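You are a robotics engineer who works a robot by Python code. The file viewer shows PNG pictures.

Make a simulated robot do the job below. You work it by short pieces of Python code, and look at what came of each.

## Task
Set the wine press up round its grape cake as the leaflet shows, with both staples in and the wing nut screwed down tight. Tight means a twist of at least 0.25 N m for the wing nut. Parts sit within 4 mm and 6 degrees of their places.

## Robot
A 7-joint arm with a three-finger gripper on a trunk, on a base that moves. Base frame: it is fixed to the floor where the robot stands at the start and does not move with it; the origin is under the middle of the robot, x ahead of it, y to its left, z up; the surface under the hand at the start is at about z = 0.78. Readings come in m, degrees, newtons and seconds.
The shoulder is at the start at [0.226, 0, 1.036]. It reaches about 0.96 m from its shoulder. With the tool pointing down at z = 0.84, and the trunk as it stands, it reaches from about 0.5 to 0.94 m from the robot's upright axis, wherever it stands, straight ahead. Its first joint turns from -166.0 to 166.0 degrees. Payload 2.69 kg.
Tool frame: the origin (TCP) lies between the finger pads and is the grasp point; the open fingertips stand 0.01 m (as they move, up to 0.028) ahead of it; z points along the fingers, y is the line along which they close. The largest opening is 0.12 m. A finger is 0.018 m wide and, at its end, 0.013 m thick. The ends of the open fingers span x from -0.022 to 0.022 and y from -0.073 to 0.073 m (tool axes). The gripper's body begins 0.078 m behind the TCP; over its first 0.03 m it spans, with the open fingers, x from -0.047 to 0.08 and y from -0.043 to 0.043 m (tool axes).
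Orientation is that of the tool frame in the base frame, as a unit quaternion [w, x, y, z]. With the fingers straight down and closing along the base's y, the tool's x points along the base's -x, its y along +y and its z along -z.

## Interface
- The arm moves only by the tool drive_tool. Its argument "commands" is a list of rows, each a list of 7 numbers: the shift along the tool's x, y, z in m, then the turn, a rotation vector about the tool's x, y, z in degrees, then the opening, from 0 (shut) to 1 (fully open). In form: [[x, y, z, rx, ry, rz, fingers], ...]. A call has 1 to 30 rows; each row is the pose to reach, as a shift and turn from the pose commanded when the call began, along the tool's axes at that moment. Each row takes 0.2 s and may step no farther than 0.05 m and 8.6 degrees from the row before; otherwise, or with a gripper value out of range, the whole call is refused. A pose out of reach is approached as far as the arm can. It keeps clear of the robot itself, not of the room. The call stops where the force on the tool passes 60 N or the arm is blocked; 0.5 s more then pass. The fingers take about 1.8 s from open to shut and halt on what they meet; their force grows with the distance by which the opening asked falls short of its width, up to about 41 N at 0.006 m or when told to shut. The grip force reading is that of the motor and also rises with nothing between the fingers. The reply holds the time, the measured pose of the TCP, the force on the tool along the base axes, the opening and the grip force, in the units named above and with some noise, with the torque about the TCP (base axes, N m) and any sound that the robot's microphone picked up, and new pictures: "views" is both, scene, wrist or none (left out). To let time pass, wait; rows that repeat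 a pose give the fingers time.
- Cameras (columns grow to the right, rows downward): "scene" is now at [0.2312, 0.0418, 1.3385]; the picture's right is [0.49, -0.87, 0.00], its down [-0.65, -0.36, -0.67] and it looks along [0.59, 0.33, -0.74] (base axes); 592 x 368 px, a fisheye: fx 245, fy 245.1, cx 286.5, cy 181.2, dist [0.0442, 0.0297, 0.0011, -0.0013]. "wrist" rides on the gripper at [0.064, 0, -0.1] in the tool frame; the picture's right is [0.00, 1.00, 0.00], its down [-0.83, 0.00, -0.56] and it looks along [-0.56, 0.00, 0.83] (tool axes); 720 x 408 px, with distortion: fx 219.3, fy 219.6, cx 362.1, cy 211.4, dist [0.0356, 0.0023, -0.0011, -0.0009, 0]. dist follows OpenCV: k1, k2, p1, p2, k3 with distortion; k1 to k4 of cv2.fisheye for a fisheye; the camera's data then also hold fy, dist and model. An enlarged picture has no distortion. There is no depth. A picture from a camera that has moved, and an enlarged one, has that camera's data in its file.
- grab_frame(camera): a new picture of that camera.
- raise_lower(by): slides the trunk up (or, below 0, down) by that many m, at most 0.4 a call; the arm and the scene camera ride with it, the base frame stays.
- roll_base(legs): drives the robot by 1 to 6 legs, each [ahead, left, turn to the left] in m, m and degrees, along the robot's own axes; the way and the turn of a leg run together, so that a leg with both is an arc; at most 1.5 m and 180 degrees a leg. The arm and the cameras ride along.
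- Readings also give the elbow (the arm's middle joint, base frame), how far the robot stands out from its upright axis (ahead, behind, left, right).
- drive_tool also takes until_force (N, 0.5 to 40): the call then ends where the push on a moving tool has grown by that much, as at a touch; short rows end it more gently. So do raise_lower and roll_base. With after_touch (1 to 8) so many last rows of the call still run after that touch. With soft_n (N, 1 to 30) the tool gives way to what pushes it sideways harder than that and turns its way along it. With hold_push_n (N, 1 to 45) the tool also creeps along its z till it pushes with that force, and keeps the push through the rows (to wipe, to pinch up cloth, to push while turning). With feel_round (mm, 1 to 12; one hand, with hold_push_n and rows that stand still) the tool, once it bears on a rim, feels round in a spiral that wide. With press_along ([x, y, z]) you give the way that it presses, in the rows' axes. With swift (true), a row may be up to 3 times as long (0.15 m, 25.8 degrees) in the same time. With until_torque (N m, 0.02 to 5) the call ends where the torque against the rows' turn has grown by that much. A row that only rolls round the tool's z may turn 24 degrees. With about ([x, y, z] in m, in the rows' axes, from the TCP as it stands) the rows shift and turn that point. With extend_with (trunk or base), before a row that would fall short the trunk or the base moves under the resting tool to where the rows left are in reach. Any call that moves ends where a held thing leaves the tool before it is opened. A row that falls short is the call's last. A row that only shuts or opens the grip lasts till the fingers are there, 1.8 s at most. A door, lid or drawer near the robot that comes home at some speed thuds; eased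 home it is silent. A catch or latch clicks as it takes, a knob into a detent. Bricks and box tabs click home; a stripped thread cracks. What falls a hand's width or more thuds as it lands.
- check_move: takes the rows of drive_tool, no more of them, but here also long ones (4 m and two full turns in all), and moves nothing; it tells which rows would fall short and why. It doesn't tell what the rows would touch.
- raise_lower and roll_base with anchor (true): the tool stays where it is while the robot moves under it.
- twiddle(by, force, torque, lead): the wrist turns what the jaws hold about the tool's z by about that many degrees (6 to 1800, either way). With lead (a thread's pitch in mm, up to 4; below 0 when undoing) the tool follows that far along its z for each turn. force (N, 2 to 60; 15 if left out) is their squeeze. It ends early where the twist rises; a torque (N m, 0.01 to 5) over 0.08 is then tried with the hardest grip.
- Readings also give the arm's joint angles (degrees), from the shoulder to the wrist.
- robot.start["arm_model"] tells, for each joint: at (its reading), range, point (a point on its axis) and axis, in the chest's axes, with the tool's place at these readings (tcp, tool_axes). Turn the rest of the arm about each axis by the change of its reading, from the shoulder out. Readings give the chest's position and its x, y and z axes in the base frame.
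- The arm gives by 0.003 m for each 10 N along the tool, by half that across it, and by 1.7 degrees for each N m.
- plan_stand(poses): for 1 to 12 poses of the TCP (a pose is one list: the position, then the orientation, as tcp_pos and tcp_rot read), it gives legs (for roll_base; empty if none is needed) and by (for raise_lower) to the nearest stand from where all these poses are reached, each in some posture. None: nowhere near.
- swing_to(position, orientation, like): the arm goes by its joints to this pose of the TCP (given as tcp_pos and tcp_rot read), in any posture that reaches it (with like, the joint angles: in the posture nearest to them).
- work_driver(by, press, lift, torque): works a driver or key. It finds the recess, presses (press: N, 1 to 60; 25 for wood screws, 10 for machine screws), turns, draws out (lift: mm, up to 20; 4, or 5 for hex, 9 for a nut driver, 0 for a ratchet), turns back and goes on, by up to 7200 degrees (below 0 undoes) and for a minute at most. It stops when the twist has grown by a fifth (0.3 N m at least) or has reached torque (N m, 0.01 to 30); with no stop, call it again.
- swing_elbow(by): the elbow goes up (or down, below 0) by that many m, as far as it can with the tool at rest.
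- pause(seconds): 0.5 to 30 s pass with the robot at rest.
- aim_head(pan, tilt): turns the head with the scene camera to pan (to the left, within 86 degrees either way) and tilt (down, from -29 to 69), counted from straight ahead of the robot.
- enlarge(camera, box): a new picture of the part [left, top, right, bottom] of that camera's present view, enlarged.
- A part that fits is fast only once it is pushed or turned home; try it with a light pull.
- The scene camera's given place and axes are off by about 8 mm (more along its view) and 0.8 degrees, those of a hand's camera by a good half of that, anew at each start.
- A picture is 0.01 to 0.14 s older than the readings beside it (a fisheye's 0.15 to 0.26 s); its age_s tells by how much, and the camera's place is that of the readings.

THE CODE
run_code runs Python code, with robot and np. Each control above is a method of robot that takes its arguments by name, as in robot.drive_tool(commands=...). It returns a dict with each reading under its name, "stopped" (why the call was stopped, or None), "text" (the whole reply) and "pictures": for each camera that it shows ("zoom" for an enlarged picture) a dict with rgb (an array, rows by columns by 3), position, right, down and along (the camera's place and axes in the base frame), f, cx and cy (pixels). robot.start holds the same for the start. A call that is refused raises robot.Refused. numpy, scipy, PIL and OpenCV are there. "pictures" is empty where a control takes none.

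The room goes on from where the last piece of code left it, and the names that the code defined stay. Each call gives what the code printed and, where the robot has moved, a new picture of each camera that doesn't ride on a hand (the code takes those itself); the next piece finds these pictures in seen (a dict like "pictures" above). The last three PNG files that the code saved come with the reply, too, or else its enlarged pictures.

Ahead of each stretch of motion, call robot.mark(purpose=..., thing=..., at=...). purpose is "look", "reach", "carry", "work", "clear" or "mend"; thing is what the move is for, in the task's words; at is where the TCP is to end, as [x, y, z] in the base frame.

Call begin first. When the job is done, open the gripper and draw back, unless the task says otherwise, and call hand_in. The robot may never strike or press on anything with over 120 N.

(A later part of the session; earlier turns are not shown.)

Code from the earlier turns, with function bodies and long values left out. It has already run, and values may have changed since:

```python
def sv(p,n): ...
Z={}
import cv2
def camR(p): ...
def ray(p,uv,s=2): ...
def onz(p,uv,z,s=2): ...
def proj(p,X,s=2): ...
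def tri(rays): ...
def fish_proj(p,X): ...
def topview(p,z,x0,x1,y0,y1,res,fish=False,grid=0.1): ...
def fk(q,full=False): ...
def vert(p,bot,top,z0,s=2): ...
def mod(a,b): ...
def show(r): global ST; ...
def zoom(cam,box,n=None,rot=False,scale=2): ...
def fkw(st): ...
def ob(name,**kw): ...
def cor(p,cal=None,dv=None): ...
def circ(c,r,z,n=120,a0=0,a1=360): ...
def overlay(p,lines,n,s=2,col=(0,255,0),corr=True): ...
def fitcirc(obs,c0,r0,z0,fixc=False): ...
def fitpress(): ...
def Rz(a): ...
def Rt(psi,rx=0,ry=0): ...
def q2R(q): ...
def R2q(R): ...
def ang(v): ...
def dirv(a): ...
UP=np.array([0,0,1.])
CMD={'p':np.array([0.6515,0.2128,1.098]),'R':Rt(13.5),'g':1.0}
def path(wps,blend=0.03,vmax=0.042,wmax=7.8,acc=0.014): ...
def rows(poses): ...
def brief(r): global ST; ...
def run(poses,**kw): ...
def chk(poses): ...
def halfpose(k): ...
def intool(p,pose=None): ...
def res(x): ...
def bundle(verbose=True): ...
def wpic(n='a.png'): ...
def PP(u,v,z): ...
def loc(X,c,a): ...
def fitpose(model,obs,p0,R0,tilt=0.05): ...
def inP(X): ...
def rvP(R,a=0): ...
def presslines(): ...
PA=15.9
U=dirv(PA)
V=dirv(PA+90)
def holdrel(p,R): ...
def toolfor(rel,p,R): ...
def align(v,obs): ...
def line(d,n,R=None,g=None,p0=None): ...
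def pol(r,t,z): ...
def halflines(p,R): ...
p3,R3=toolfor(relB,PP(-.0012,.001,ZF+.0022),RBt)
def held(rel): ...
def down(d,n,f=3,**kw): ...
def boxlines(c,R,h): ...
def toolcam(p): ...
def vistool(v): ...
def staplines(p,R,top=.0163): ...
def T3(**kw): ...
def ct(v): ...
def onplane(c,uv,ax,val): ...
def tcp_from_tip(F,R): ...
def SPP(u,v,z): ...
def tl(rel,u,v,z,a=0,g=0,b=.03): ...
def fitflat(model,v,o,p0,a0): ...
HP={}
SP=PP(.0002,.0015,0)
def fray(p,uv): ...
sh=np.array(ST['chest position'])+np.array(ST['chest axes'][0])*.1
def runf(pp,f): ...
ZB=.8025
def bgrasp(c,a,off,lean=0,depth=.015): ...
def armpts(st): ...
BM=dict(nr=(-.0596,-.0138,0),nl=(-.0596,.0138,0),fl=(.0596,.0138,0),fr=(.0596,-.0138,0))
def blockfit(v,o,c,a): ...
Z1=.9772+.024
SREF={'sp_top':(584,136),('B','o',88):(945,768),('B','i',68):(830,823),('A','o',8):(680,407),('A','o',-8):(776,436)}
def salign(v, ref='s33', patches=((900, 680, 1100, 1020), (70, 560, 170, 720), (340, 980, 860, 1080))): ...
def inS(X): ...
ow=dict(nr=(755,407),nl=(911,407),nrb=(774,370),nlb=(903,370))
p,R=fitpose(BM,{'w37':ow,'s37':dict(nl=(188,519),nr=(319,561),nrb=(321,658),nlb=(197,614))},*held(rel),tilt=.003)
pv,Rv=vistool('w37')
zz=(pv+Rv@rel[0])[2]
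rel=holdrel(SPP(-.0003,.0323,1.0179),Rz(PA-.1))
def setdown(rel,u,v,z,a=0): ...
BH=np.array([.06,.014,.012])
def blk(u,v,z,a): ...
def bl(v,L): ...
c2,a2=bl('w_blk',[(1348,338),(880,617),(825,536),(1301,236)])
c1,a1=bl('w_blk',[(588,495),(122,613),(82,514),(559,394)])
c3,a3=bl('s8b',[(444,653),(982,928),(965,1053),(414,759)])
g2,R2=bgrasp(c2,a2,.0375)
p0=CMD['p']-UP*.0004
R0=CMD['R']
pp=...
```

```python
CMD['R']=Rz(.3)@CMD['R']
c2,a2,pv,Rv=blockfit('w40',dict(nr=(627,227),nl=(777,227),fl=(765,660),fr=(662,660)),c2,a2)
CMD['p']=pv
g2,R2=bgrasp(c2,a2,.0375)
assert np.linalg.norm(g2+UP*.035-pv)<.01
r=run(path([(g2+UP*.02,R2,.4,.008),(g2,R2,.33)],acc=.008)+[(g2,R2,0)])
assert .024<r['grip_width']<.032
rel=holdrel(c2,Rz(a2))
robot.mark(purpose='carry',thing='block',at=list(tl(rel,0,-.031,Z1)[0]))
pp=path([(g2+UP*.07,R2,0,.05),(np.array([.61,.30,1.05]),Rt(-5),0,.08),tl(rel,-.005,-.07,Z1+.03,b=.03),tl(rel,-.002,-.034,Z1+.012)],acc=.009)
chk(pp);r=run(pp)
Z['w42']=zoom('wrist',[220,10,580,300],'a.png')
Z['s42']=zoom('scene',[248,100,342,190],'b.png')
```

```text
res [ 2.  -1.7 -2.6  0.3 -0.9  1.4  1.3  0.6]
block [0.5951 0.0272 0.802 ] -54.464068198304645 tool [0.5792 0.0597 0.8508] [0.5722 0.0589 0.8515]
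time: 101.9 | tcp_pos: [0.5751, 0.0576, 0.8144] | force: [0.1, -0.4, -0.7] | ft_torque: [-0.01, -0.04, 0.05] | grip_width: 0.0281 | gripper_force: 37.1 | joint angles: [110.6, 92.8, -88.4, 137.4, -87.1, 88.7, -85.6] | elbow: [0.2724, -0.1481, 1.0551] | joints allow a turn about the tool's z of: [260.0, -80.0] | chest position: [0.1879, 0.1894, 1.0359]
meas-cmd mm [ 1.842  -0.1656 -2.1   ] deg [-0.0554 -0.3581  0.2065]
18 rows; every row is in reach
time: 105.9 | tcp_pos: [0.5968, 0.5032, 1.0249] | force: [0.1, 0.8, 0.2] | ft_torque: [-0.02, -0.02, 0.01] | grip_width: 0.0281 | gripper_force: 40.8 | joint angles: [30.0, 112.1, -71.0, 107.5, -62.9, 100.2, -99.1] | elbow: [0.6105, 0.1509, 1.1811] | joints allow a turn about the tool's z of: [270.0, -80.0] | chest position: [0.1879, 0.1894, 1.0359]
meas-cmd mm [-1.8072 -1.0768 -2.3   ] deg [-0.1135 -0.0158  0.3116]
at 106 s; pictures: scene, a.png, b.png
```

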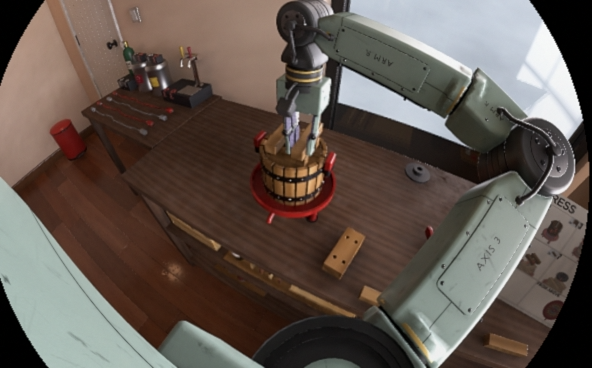

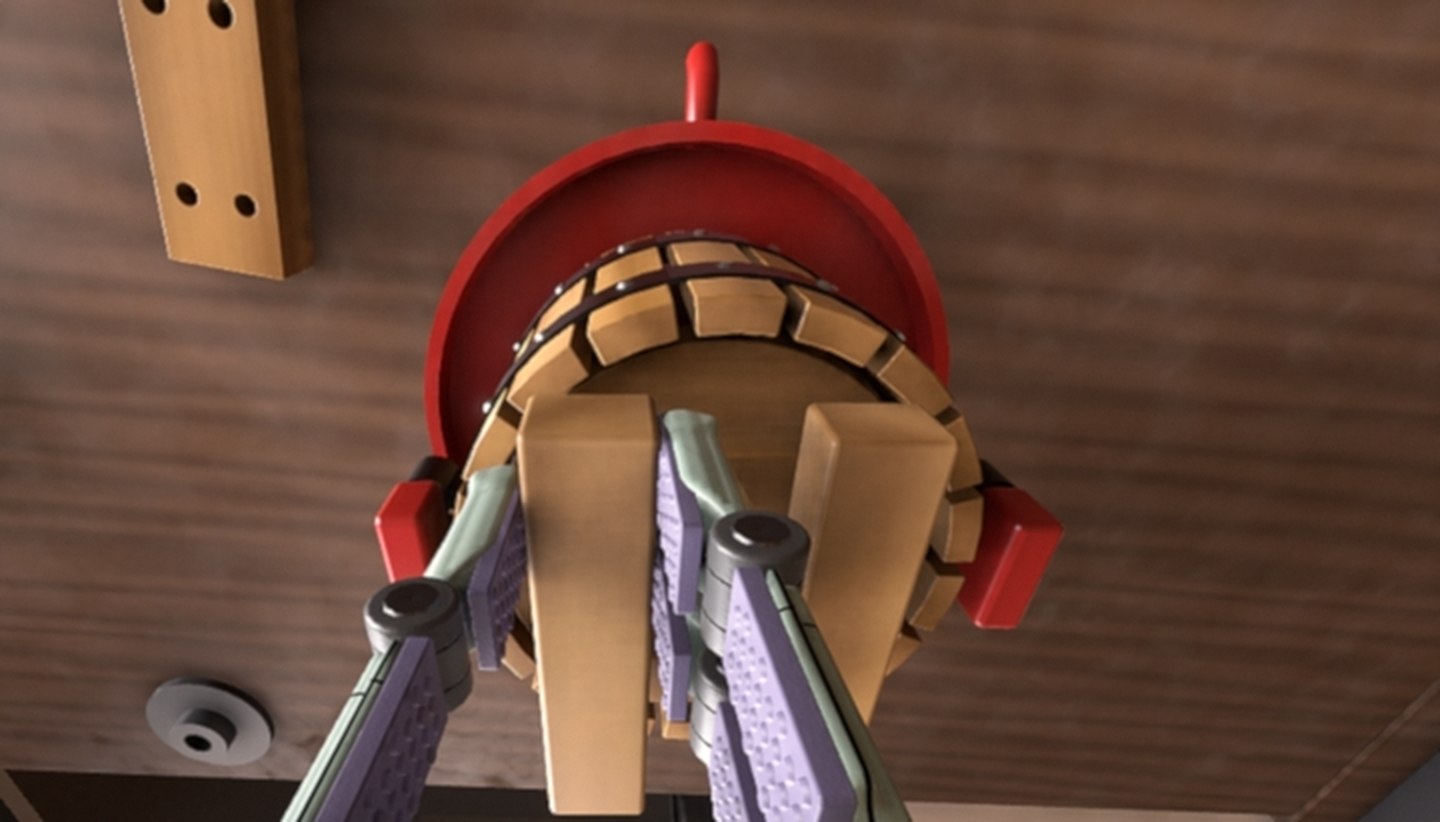

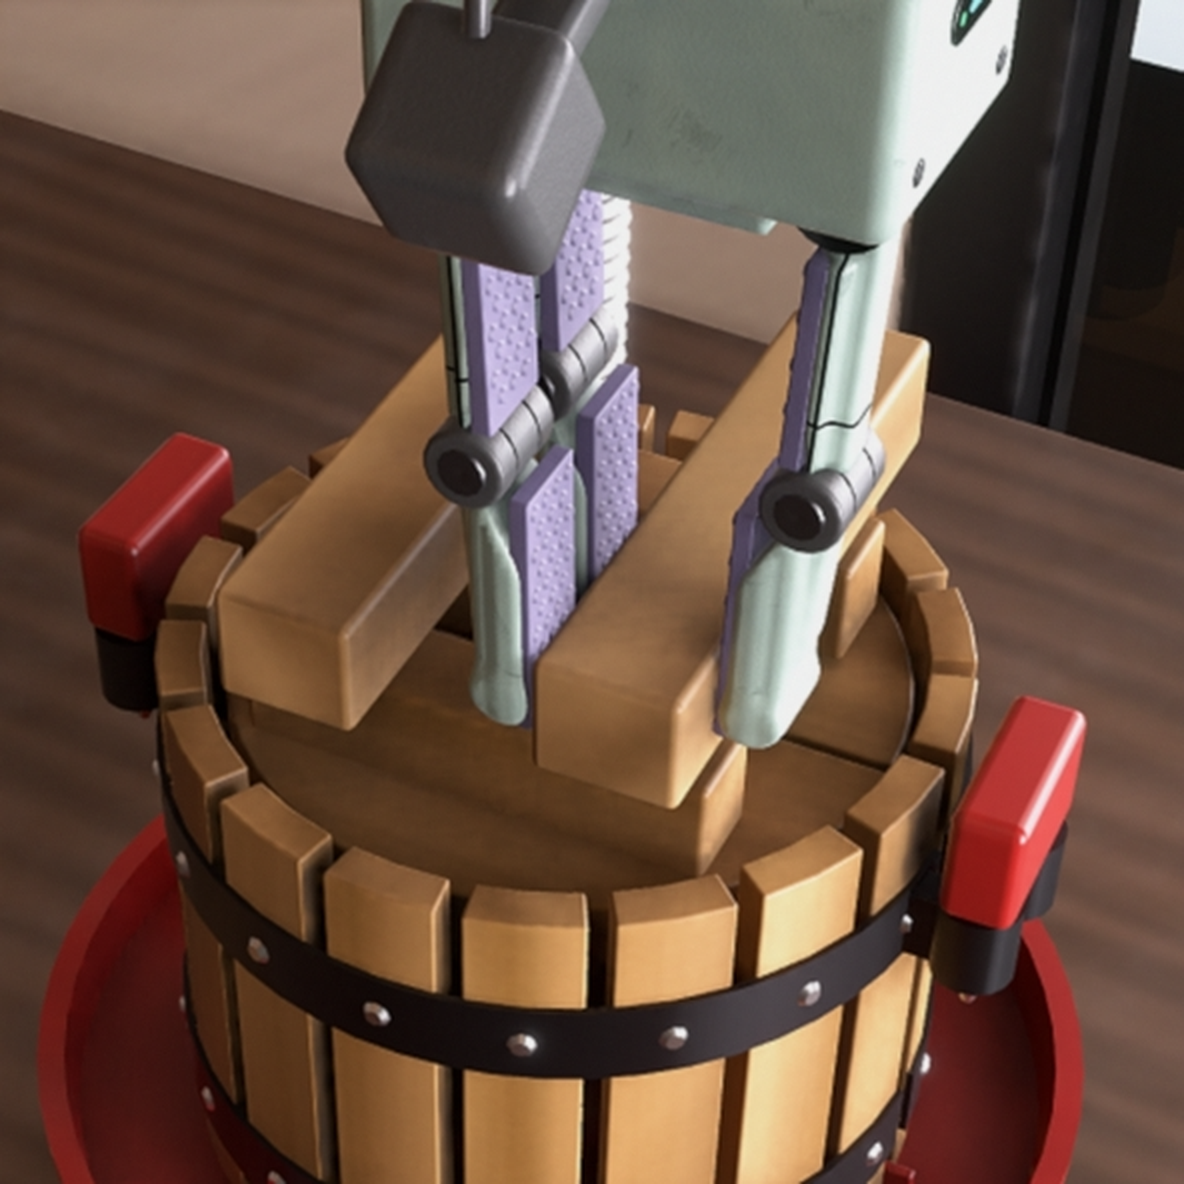

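```python
salign('s42')
align('w42',{('B','i',8):(695,336),('B','i',-8):(776,337),('B','i',-12):(794,341),('B','i',-28):(863,368),('B','i',12):(678,338),('B','i',28):(603,367),('B','o',28):(585,335),('B','o',-68):(984,482),('B','o',-88):(975,561),('B','i',-88):(943,562),'plate':(198,743),'h_fl':(284,280),'h_fr':(166,258)})
pv,Rv=vistool('w42');print('by grasp',inS(pv+Rv@rel[0]),rvP(Rv@rel[1]),inS(held(rel)[0]))
zz=(pv+Rv@rel[0])[2]
ow=dict(nr=(517,438),nl=(659,438),fl=(644,816),fr=(550,814))
p,a=fitflat(BM,'w42',ow,SPP(0,-.03,zz-.0005),PA);print(inS(p),a-PA)
p2,R2_=fitpose(BM,{'w42':ow,'s42':dict(nl=(536,659),nr=(679,706),nrb=(675,812),nlb=(535,763),fr=(931,340))},*held(rel),tilt=.003);print(inS(p2),rvP(R2_))
print('first',[inS(onz(cor(Z['w42']),uv,Z1)) for uv in [(835,443),(957,445)]])
```

```text
shift [(0, 3), (1, 3), (0, 3)]
align s42 [-0.0001  0.0002  0.0005 -0.      0.     -0.0006] [-0.2 -0.8 -0.  -0.6 -0.6  0.7  0.3  0.8  0.6 -0. ]
align w42 [ 0.0002 -0.0002 -0.0003  0.0002 -0.0028 -0.0012] [ 1.6 -1.   0.5 -1.3  1.4 -1.6  1.1 -0.9 -0.8  0.2 -0.3 -1.7  1.1 -0.4 -2.4  1.9 -3.2  2.1  0.2  1.8  0.8  1.  -2.   1.1  1.2  1.5]
by grasp [-0.0048 -0.0343  1.0116] [-0.2229 -0.2092  0.2469] [-0.002  -0.034   1.0132]
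res [-0.3  0.   0.2  0.8 -0.7 -1.9  0.8 -0.7]
[-0.0046 -0.0346  1.0111] 0.2026880745336026
res [-2.3  9.4 -1.6 10.  -1.8  2.  -0.   3.5 -5.3  1.7  1.   1.7 -1.5 -0.3 -5.7  1.5 -0.9  0.5 -1.5  1.9]
[-0.0031 -0.0349  1.0118] [-0.1548  0.3775  0.2274]
first [array([-0.0595,  0.0166,  1.0012]), array([-0.0593,  0.0423,  1.0012])]
at 106 s; pictures: none, as the robot has not moved
```

```python
CMD['p']=pv
rel=holdrel(SPP(-.0042,-.0346,1.0117),Rz(PA+.2))
r=setdown(rel,0,-.031,Z1+.0003)
Z['s43']=zoom('scene',[248,100,342,190]);salign('s43')
overlay(Z['s43'],blk(0,-.031,Z1,0),'b.png')
Z['w43']=zoom('wrist',[220,10,580,300],'a.png')
g1,R1=bgrasp(c1,a1,.025)
p0=CMD['p']-UP*.0004;R0=CMD['R']
def to1(): return path([(p0+UP*.03-U*.003,R0,.3,.015),(p0+UP*.035-U*.012-V*.05,Rt(PA-8),.32,.03),(np.array([.62,.25,1.03]),Rt(-25),.42,.08),(g1+UP*.10+V*.02,R1,.42,.06),(g1+UP*.035,R1,.42)])
chk(to1()+[(g1,R1,.3)])
```

```text
time: 107.8 | tcp_pos: [0.6002, 0.5084, 1.0135] | force: [-0.1, -0.3, -0.2] | ft_torque: [0.02, 0.0, -0.03] | grip_width: 0.0281 | gripper_force: 41.2 | joint angles: [29.2, 111.4, -72.6, 107.7, -64.2, 99.0, -98.6] | elbow: [0.6094, 0.1529, 1.1752] | joints allow a turn about the tool's z of: [270.0, -80.0] | chest position: [0.1879, 0.1894, 1.036]
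meas-cmd mm [1.2108 0.54   1.7736] deg [-0.0823 -0.2428  0.1711]
[-0.    -0.031  0.998]
shift [(0, 0), (0, 1), (0, 0)]
align s43 [-0.0003  0.      0.0003 -0.0004  0.0005 -0.0007] [-0.3 -1.  -0.  -0.6 -0.6  0.7  0.3  1.   0.6  0.1]
21 rows; every row is in reach
at 108 s; pictures: scene, b.png, a.png
```

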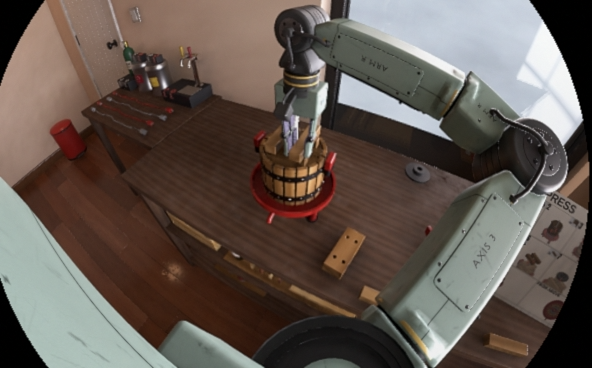

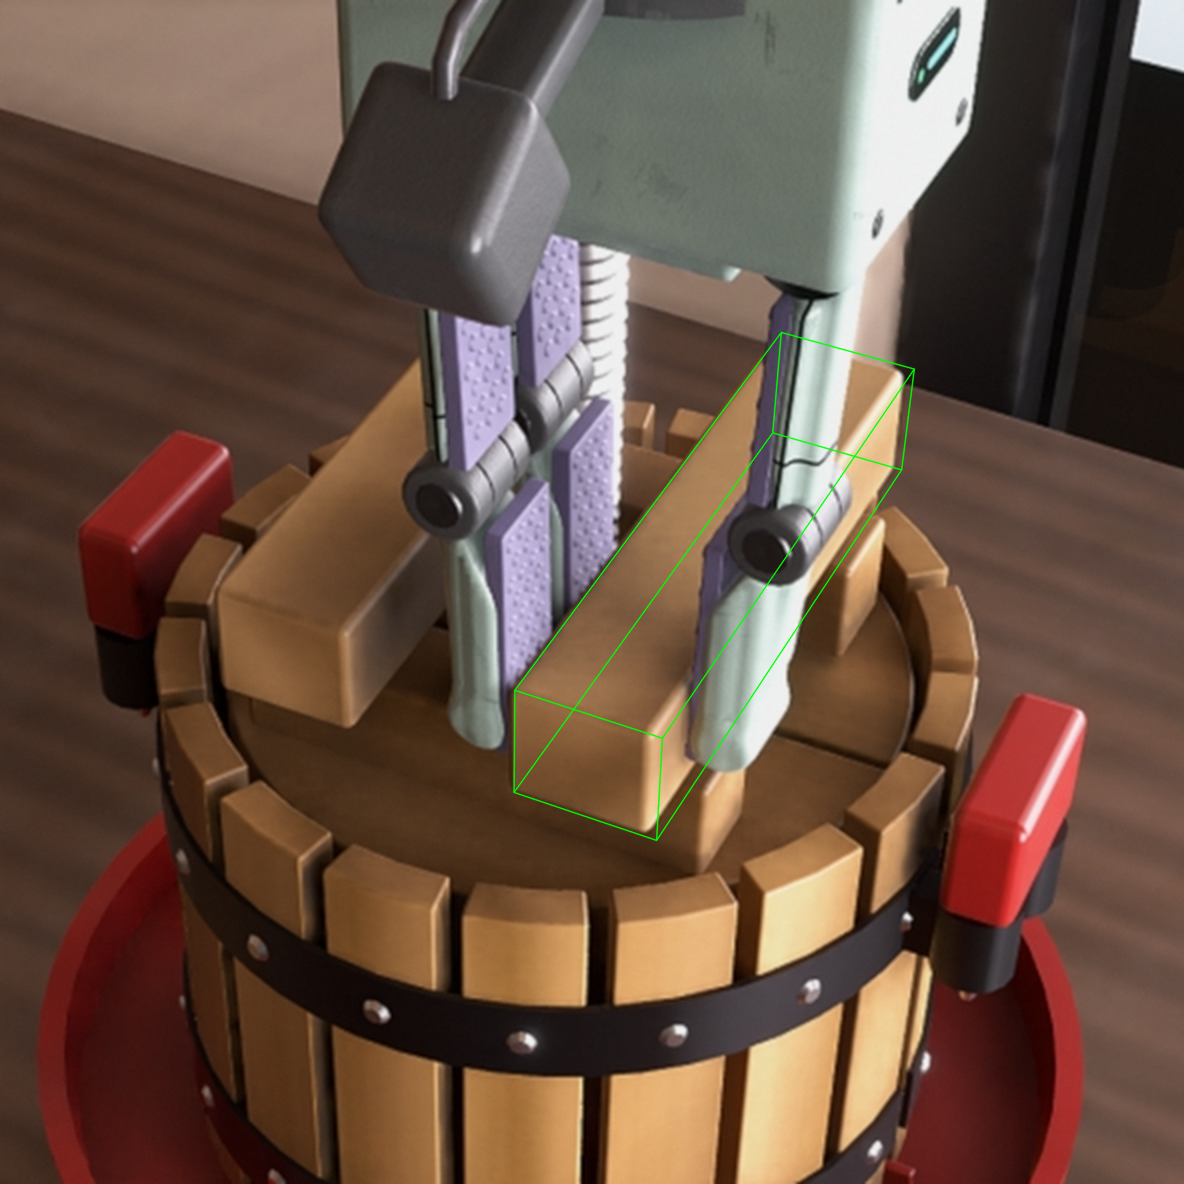

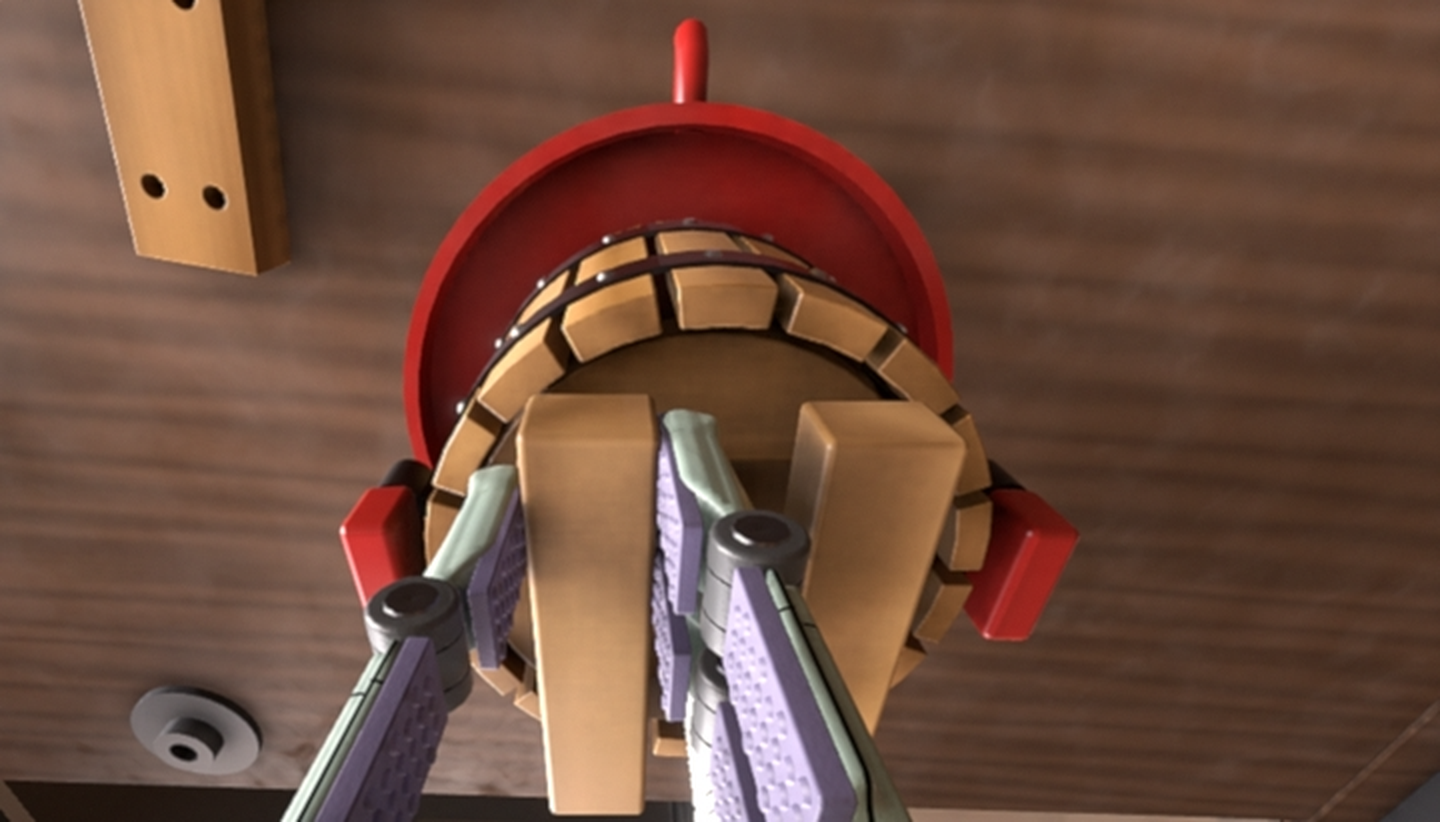

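```python
p0=CMD['p']-UP*.0008-V*.0004
robot.mark(purpose='clear',thing='block',at=list(p0+UP*.03))
r=run([(p0,R0,0),(p0,R0,.3)])
CMD['p']=CMD['p']+np.array([.0012,.0005,.002]);CMD['R']=Rz(.15)@CMD['R'];p0=CMD['p'];R0=CMD['R']
robot.mark(purpose='reach',thing='block',at=list(g1))
r=run(to1())
Z['w45']=zoom('wrist',[190,70,510,300],'a.png')
Z['s45']=zoom('scene',[248,100,342,190]);salign('s45');overlay(Z['s45'],blk(0,-.031,Z1,0),'b.png')
```

```text
time: 108.5 | tcp_pos: [0.6007, 0.5083, 1.0106] | force: [-0.5, 0.3, 0.3] | ft_torque: [0.0, 0.01, 0.02] | grip_width: 0.036 | gripper_force: 0.0 | joint angles: [29.4, 111.2, -72.7, 107.9, -64.5, 98.8, -98.6] | elbow: [0.6146, 0.156, 1.1752] | joints allow a turn about the tool's z of: [270.0, -80.0] | chest position: [0.1879, 0.1894, 1.0359]
meas-cmd mm [ 1.6012  0.8247 -0.3264] deg [-0.0823 -0.2428  0.1711]
time: 113.0 | tcp_pos: [0.6027, -0.1213, 0.8517] | force: [0.3, 0.0, 0.0] | ft_torque: [-0.03, 0.03, -0.01] | grip_width: 0.0501 | gripper_force: 0.1 | joint angles: [115.8, 95.7, -86.2, 111.4, -83.2, 91.4, -95.8] | elbow: [0.2424, -0.1426, 1.0725] | joints allow a turn about the tool's z of: [230.0, -70.0] | chest position: [0.1879, 0.1894, 1.0359]
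meas-cmd mm [-1.6173 -0.5742  0.2   ] deg [ 0.1816 -0.1398  0.1379]
shift [(0, 0), (0, 0), (0, 0)]
align s45 [-0.0002 -0.      0.0003 -0.0005  0.0005 -0.0008] [-0.2 -1.   0.  -0.6 -0.6  0.7  0.3  1.   0.6  0.1]
at 113 s; pictures: scene, a.png, b.png
```

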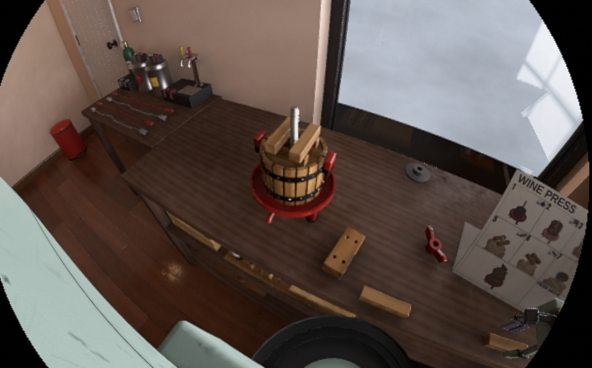

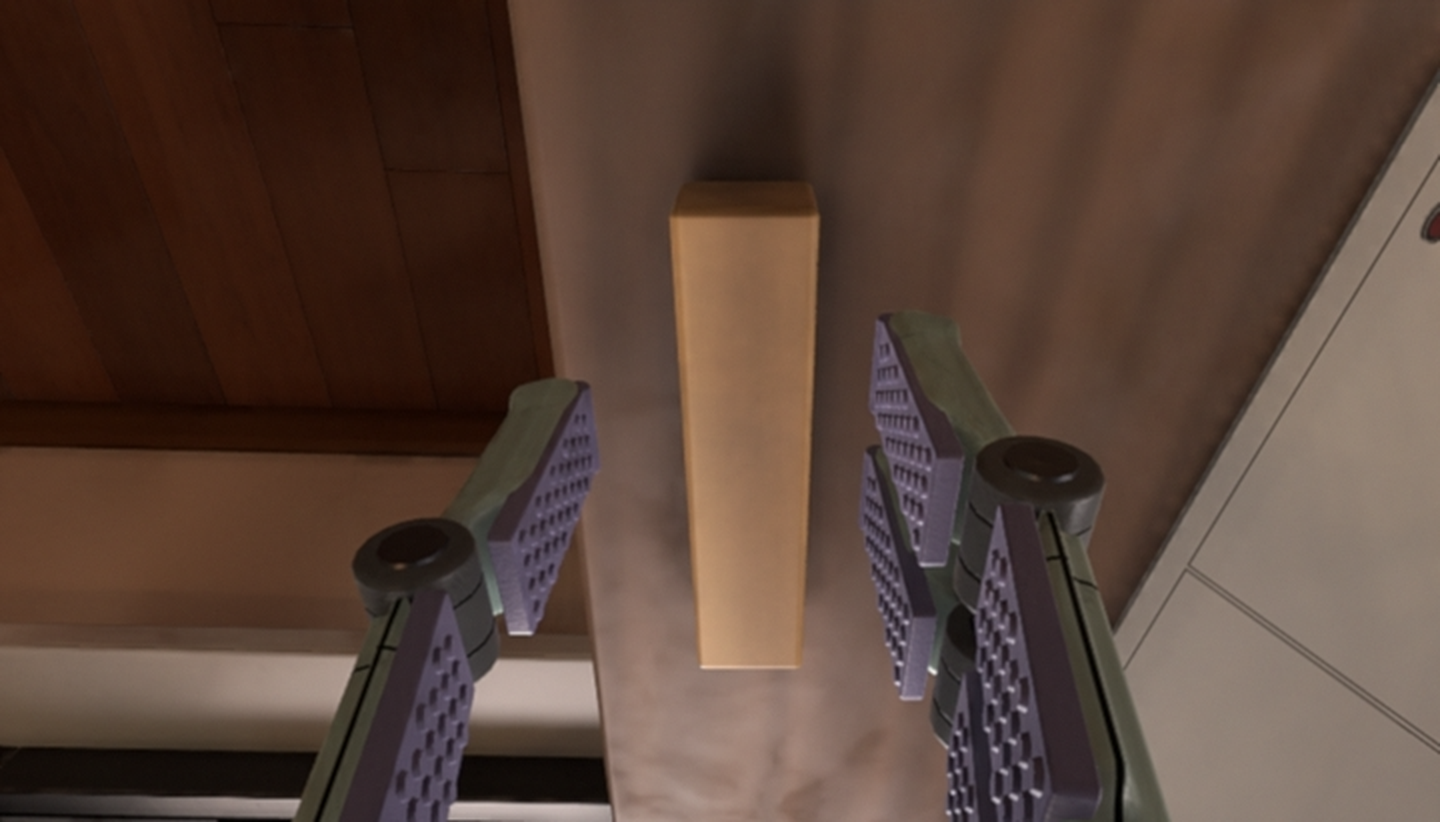

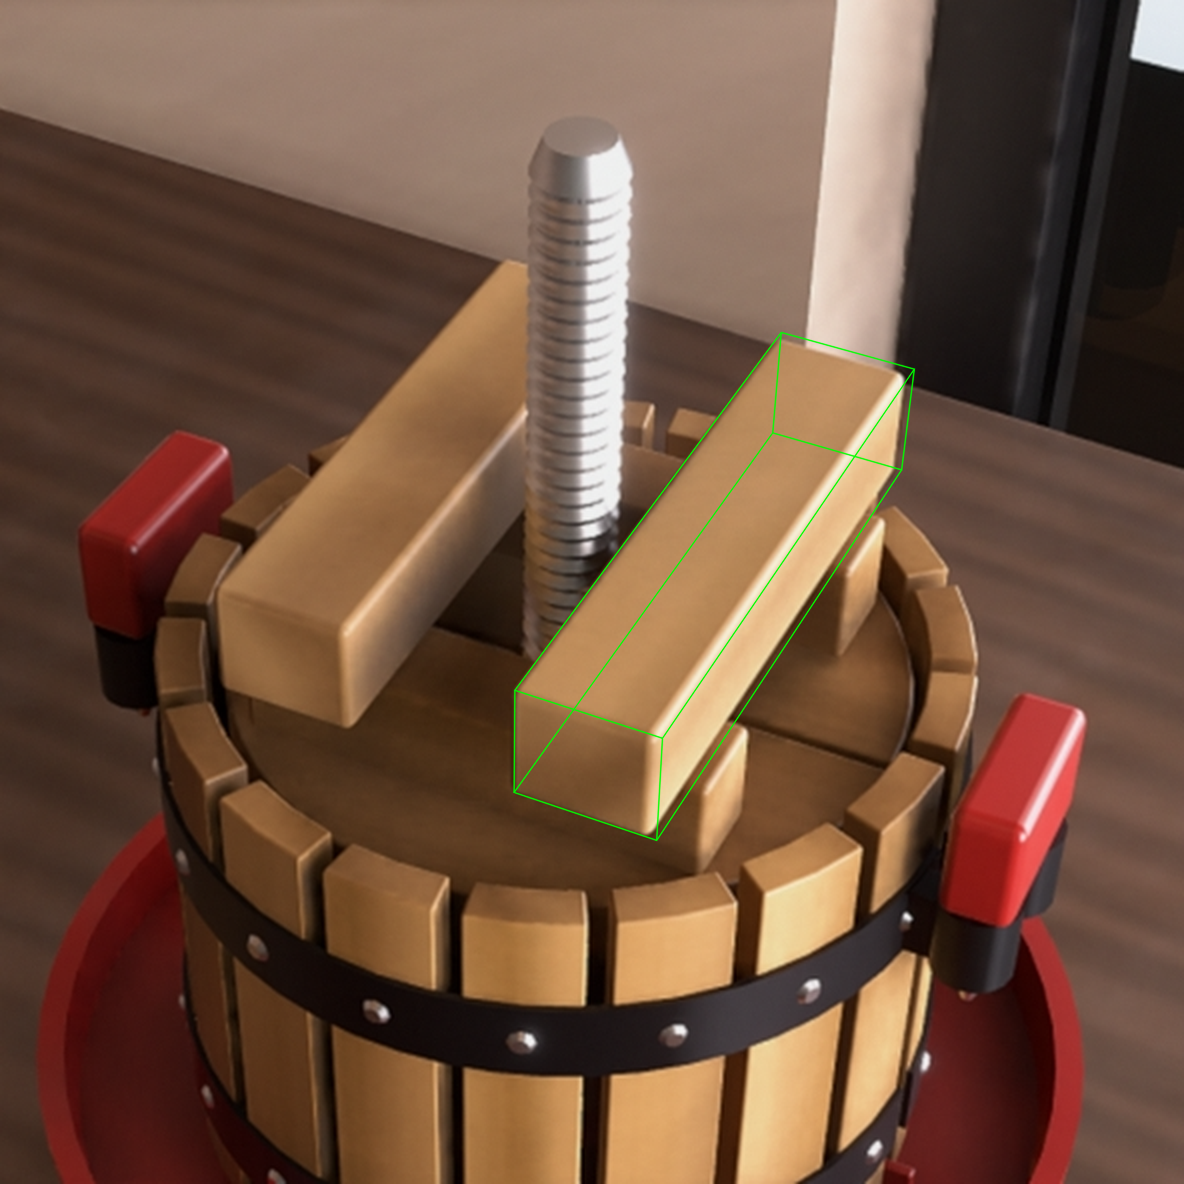

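```python
c1,a1,pv,Rv=blockfit('w45',dict(nr=(669,215),nl=(820,215),fl=(801,669),fr=(699,669)),c1,a1)
CMD['p']=pv
g1,R1=bgrasp(c1,a1,.026)
assert np.linalg.norm(g1+UP*.035-pv)<.01
r=run(path([(g1+UP*.02,R1,.4,.008),(g1,R1,.33)],acc=.008)+[(g1,R1,0)])
assert .024<r['grip_width']<.032
rel=holdrel(c1,Rz(a1));Z2=Z1+.0236
robot.mark(purpose='carry',thing='block',at=list(tl(rel,.031,0,Z2,-90)[0]))
pp=path([(g1+UP*.07+V*.01,R1,0,.05),tl(rel,.025,-.27,Z2+.045,-90,b=.08),tl(rel,.07,-.11,Z2+.04,-90,b=.05),tl(rel,.062,-.002,Z2+.03,-90,b=.02),tl(rel,.035,.002,Z2+.013,-90)],acc=.009)
chk(pp);r=run(pp)
Z['w47']=zoom('wrist',[130,10,490,300],'a.png')
Z['s47']=zoom('scene',[248,100,342,190],'b.png')
```

```text
res [ 1.3 -0.8 -1.3 -0.8  0.2  2.1 -0.2  2.1]
block [ 0.6131 -0.1458  0.802 ] -74.78580899609437 tool [ 0.6037 -0.1202  0.8527] [ 0.6043 -0.1207  0.8515]
time: 115.1 | tcp_pos: [0.6069, -0.1213, 0.8138] | force: [0.5, -0.3, 0.6] | ft_torque: [-0.02, 0.0, -0.02] | grip_width: 0.0279 | gripper_force: 40.9 | joint angles: [115.3, 93.2, -90.1, 111.7, -87.3, 88.4, -95.2] | elbow: [0.2424, -0.146, 1.0551] | joints allow a turn about the tool's z of: [270.0, -70.0] | chest position: [0.1879, 0.1894, 1.0359]
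meas-cmd mm [ 0.6273 -0.563  -2.7   ] deg [-0.1873 -0.4337 -0.0999]
25 rows; every row is in reach
time: 120.6 | tcp_pos: [0.654, 0.5841, 1.0479] | force: [0.1, -0.9, -1.0] | ft_torque: [0.01, -0.03, 0.0] | grip_width: 0.0279 | gripper_force: 40.5 | joint angles: [15.8, 117.0, -81.1, 85.0, -63.6, 100.1, -18.9] | elbow: [0.6063, 0.2335, 1.2041] | joints allow a turn about the tool's z of: [190.0, -150.0] | chest position: [0.1876, 0.1888, 1.0361]
meas-cmd mm [ 0.7285 -0.2147 -3.9   ] deg [ 0.183  -0.1381  0.0392]
at 121 s; pictures: scene, a.png, b.png
```

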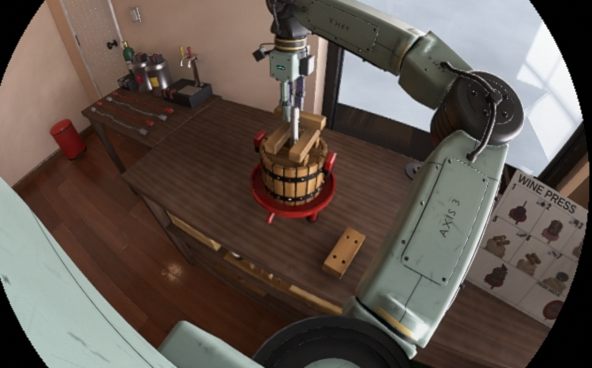

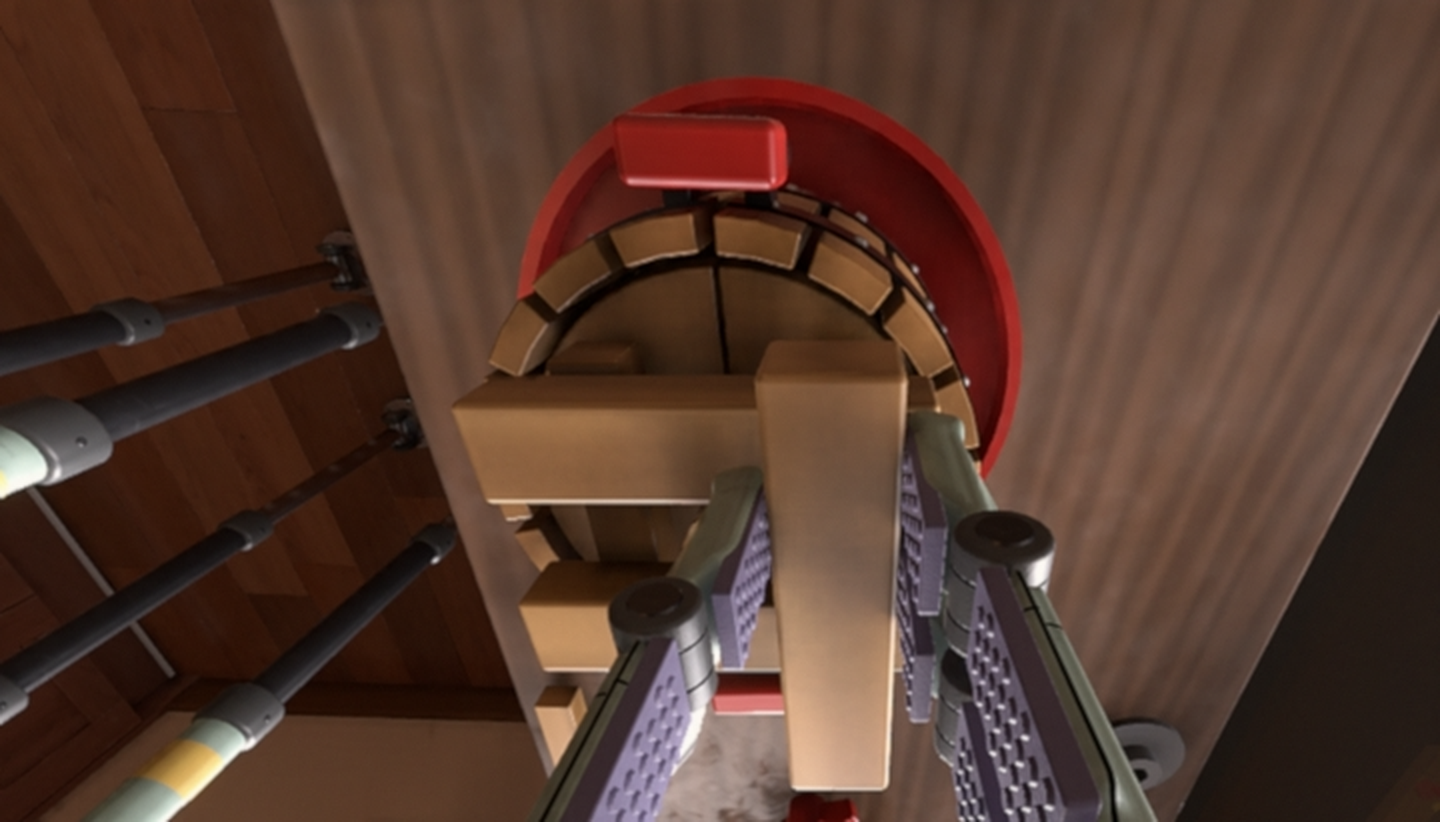

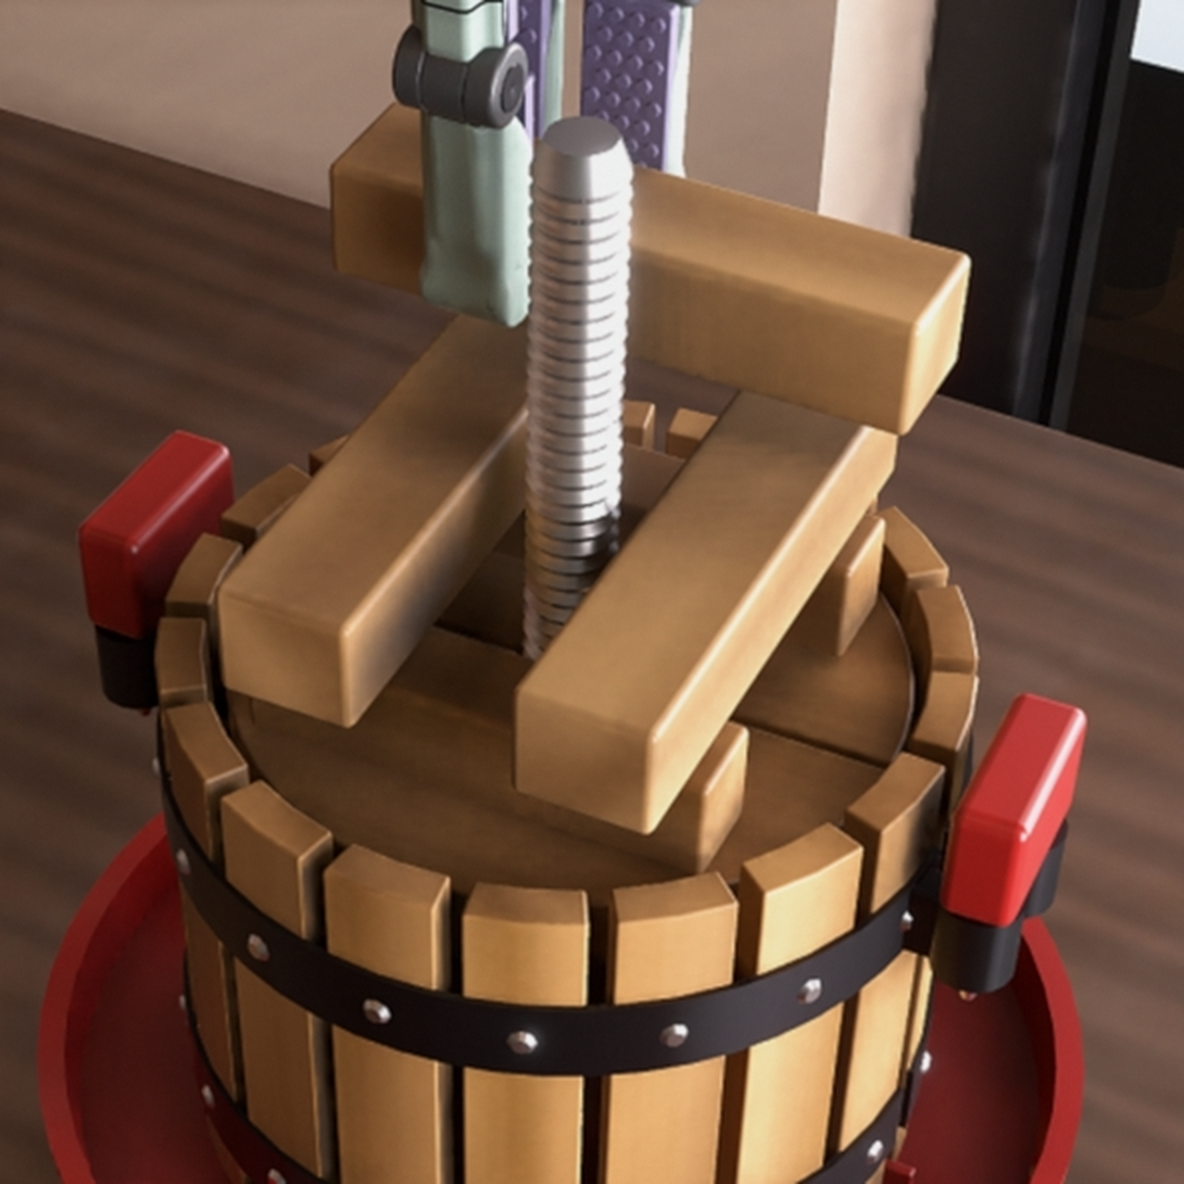

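```python
salign('s47')
align('w47',{('A','i',88):(717,255),('A','i',72):(791,270),('A','i',68):(807,275),('A','i',52):(870,316),('B','i',-88):(695,254),('B','i',-72):(627,269),('B','i',-52):(558,315),('B','o',-52):(532,289),('B','o',-32):(488,360),('B','i',-32):(519,377),('A','o',32):(955,361)})
pv,Rv=vistool('w47');print('by grasp',inS(pv+Rv@rel[0]),rvP(Rv@rel[1],-90),inS(held(rel)[0]))
zz=(pv+Rv@rel[0])[2]
ow=dict(nr=(754,377),nl=(907,377),fl=(888,791),fr=(791,790))
p,a=fitflat(BM,'w47',ow,SPP(.03,0,zz-.0005),PA-90);print(inS(p),a-PA+90)
p2,R2_=fitpose(BM,{'w47':ow,'s47':dict(nr=(330,164),fr=(914,321),frb=(903,437),fl=(972,253))},*held(rel),tilt=.003);print(inS(p2),rvP(R2_,-90))
print('first',[inS(onz(cor(Z['w47']),uv,Z1-.0005)) for uv in [(451,406),(488,504),(519,603),(542,671)]])
```

```text
shift [(0, 0), (1, 0), (0, 0)]
align s47 [-0.0003  0.      0.0004 -0.0004  0.0005 -0.0007] [-0.3 -1.   0.  -0.6 -0.6  0.8  0.3  0.9  0.6  0.1]
align w47 [-0.0004  0.0009  0.0004  0.0002  0.0005 -0.001 ] [ 0.2 -0.5 -0.  -1.1  1.2  0.5  0.9 -1.5  1.6 -0.1 -0.3 -0.8 -0.6 -1.5 -0.2 -1.2  0.6  2.5 -0.8  1.1 -2.9  2.7]
by grasp [0.0355 0.0019 1.0356] [ 0.1558 -0.1658 -0.1006] [0.035  0.002  1.0378]
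res [ 1.3 -0.3 -1.3  0.3 -0.4 -0.6  0.5  0.1]
[0.0353 0.002  1.0351] -0.21321902986031205
res [-0.  -2.3  1.  -1.5  0.1  2.5 -0.2  3.3 -3.5 -0.2  3.8  7.8  0.4  1.6  0.5 -1.8  1.4  1.1]
[0.0354 0.0031 1.0373] [ 0.2807  0.1108 -0.2937]
first [array([-0.0588,  0.0437,  1.0007]), array([-0.0585,  0.0167,  1.0007]), array([-0.0601, -0.0164,  1.0007]), array([-0.0608, -0.0436,  1.0007])]
at 121 s; pictures: none, as the robot has not moved
```

```python
CMD['p']=pv
rel=holdrel(SPP(.0353,.0022,1.0362),Rz(PA-90.2))
r=setdown(rel,.031,0,Z2,-90)
Z['s48']=zoom('scene',[248,100,342,190]);salign('s48')
overlay(Z['s48'],blk(.031,0,Z2,90),'b.png')
p0=CMD['p']-UP*.0004;R0=CMD['R']
def to3(): return path([(p0+UP*.03+V*.003,R0,.3,.015),(p0+UP*.036+U*.05,R0,.32,.02),(p0+UP*.03+U*.045-V*.13,R0,.36,.06),(g3+UP*.12+U*.015,R3,.42,.06),(g3+UP*.035,R3,.42)])
for lean in (8,12):
    g3,R3=bgrasp(c3,a3,-.035,lean,.014);print(g3,np.linalg.norm(g3-R3[:,2]*.2354-sh));chk(to3()+[(g3,R3,.3)])
```

```text
time: 122.6 | tcp_pos: [0.649, 0.5816, 1.0369] | force: [-0.2, 0.2, -0.4] | ft_torque: [-0.04, -0.02, 0.0] | grip_width: 0.0279 | gripper_force: 41.1 | joint angles: [16.7, 116.4, -81.3, 87.4, -63.9, 98.9, -17.8] | elbow: [0.6038, 0.2288, 1.2016] | joints allow a turn about the tool's z of: [190.0, -160.0] | chest position: [0.1874, 0.1887, 1.0361] | stopped in row 8: the force on the tool changed by as much as was asked; the commanded pose now lies on the row's line, as far along as the tool got
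STOPPED stopped in row 8: the force on the tool changed by as much as was asked; the commanded pose now lies on the row's line, as far along as the tool got
meas-cmd mm [0. 0. 0.] deg [ 0.1139 -0.2296  0.0392]
[0.0309 0.     1.0251]
shift [(0, 0), (0, 0), (0, 0)]
align s48 [-0.0002  0.      0.0004 -0.0004  0.0004 -0.0007] [-0.3 -1.  -0.  -0.6 -0.6  0.7  0.3  1.   0.6  0.1]
[0.5353 0.1411 0.8172] 0.27806415140610885
21 rows; every row is in reach
[0.5357 0.1392 0.8169] 0.28881191801506645
21 rows; every row is in reach
at 123 s; pictures: scene, b.png
```

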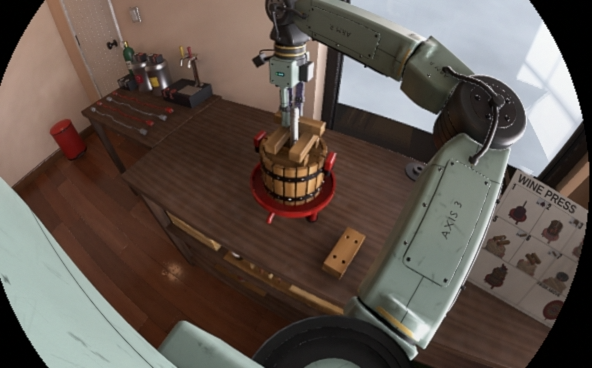

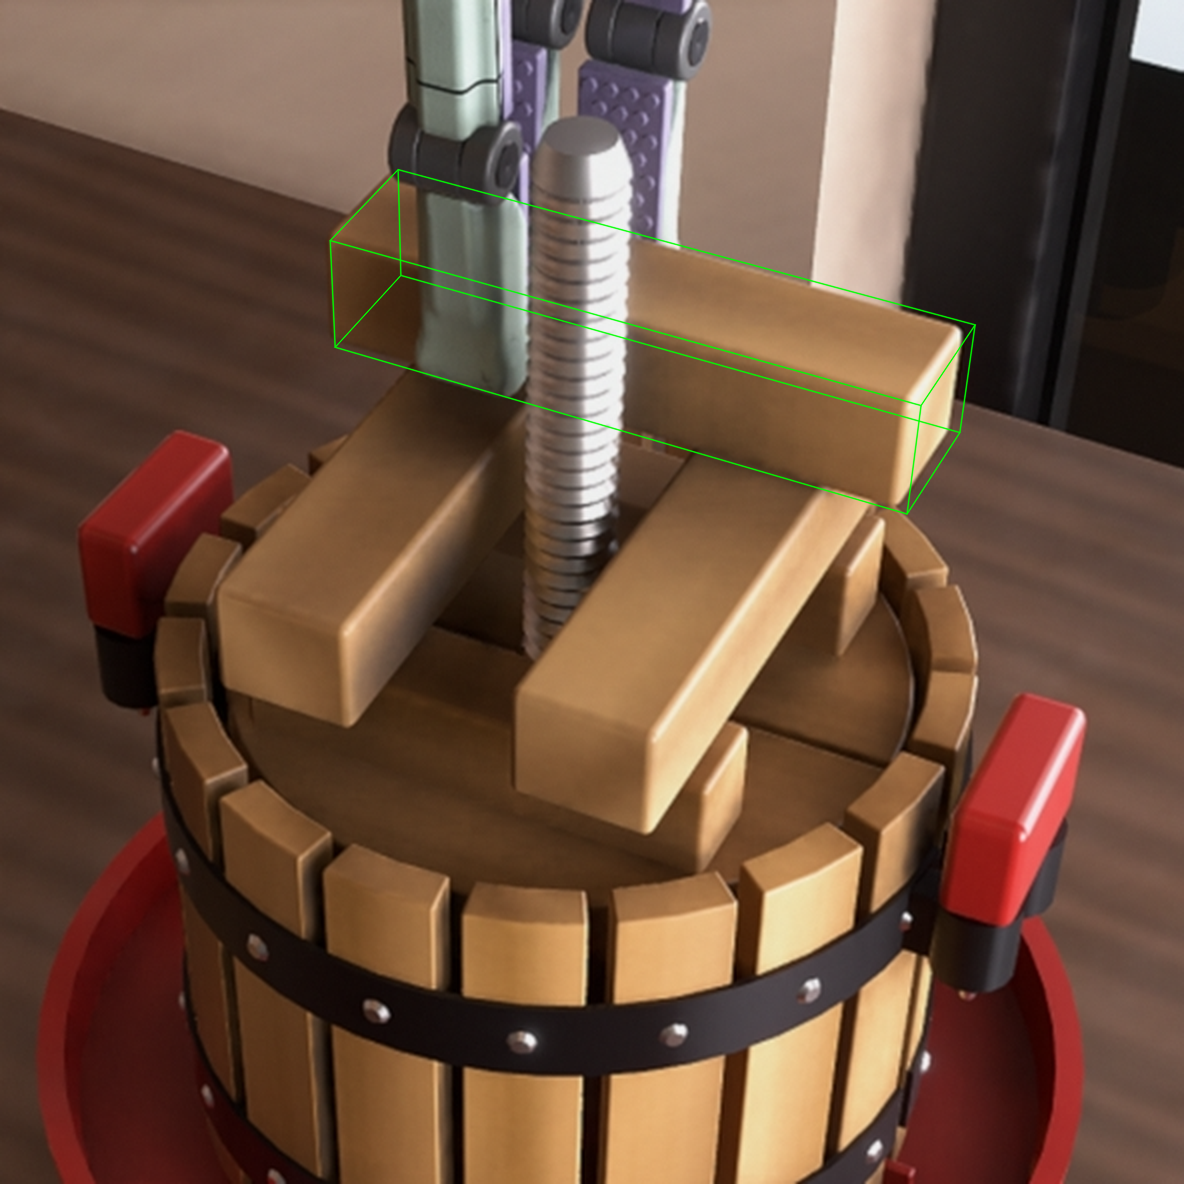

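```python
g3,R3=bgrasp(c3,a3,-.035,10,.014)
robot.mark(purpose='clear',thing='block',at=list(p0+UP*.03))
r=run([(p0,R0,.3)])
robot.mark(purpose='reach',thing='block',at=list(g3))
pp=path([(p0+UP*.03+V*.003,R0,.3,.015),(p0+UP*.04+U*.038,R0,.3,.015),(p0+UP*.034+U*.03-V*.13,R0,.34,.06),(g3+UP*.12+U*.015,R3,.42,.06),(g3+UP*.035,R3,.42)])
r=run(pp)
Z['w50']=zoom('wrist',[190,10,510,260],'a.png')
Z['s50']=zoom('scene',[248,100,342,190]);salign('s50');overlay(Z['s50'],blk(.031,0,Z2,90),'b.png')
```

```text
time: 123.1 | tcp_pos: [0.6507, 0.5811, 1.0368] | force: [-0.5, -0.4, -0.2] | ft_torque: [-0.02, 0.01, -0.01] | grip_width: 0.0358 | gripper_force: 0.1 | joint angles: [16.8, 116.4, -81.3, 87.4, -63.9, 99.0, -17.9] | elbow: [0.6038, 0.2288, 1.2016] | joints allow a turn about the tool's z of: [190.0, -160.0] | chest position: [0.1875, 0.1887, 1.0361]
meas-cmd mm [ 0.505   0.0487 -1.4301] deg [ 0.1139 -0.2296  0.0392]
time: 127.4 | tcp_pos: [0.5378, 0.139, 0.8518] | force: [-0.4, -0.3, -0.2] | ft_torque: [-0.01, 0.01, 0.02] | grip_width: 0.0505 | gripper_force: 0.1 | joint angles: [108.1, 86.2, -78.9, 144.0, -75.1, 93.5, -53.3] | elbow: [0.2874, -0.1481, 1.0182] | joints allow a turn about the tool's z of: [170.0, -120.0] | chest position: [0.1881, 0.1894, 1.0357]
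meas-cmd mm [ 2.2938 -1.1396 -0.2594] deg [ 0.0716 -0.1296  0.1467]
shift [(0, 3), (1, 3), (0, 3)]
align s50 [-0.0002  0.0001  0.0002 -0.0003  0.0003 -0.0006] [-0.2 -0.6 -0.1 -0.7 -0.6  0.6  0.4  0.8  0.6 -0.1]
at 127 s; pictures: scene, a.png, b.png
```

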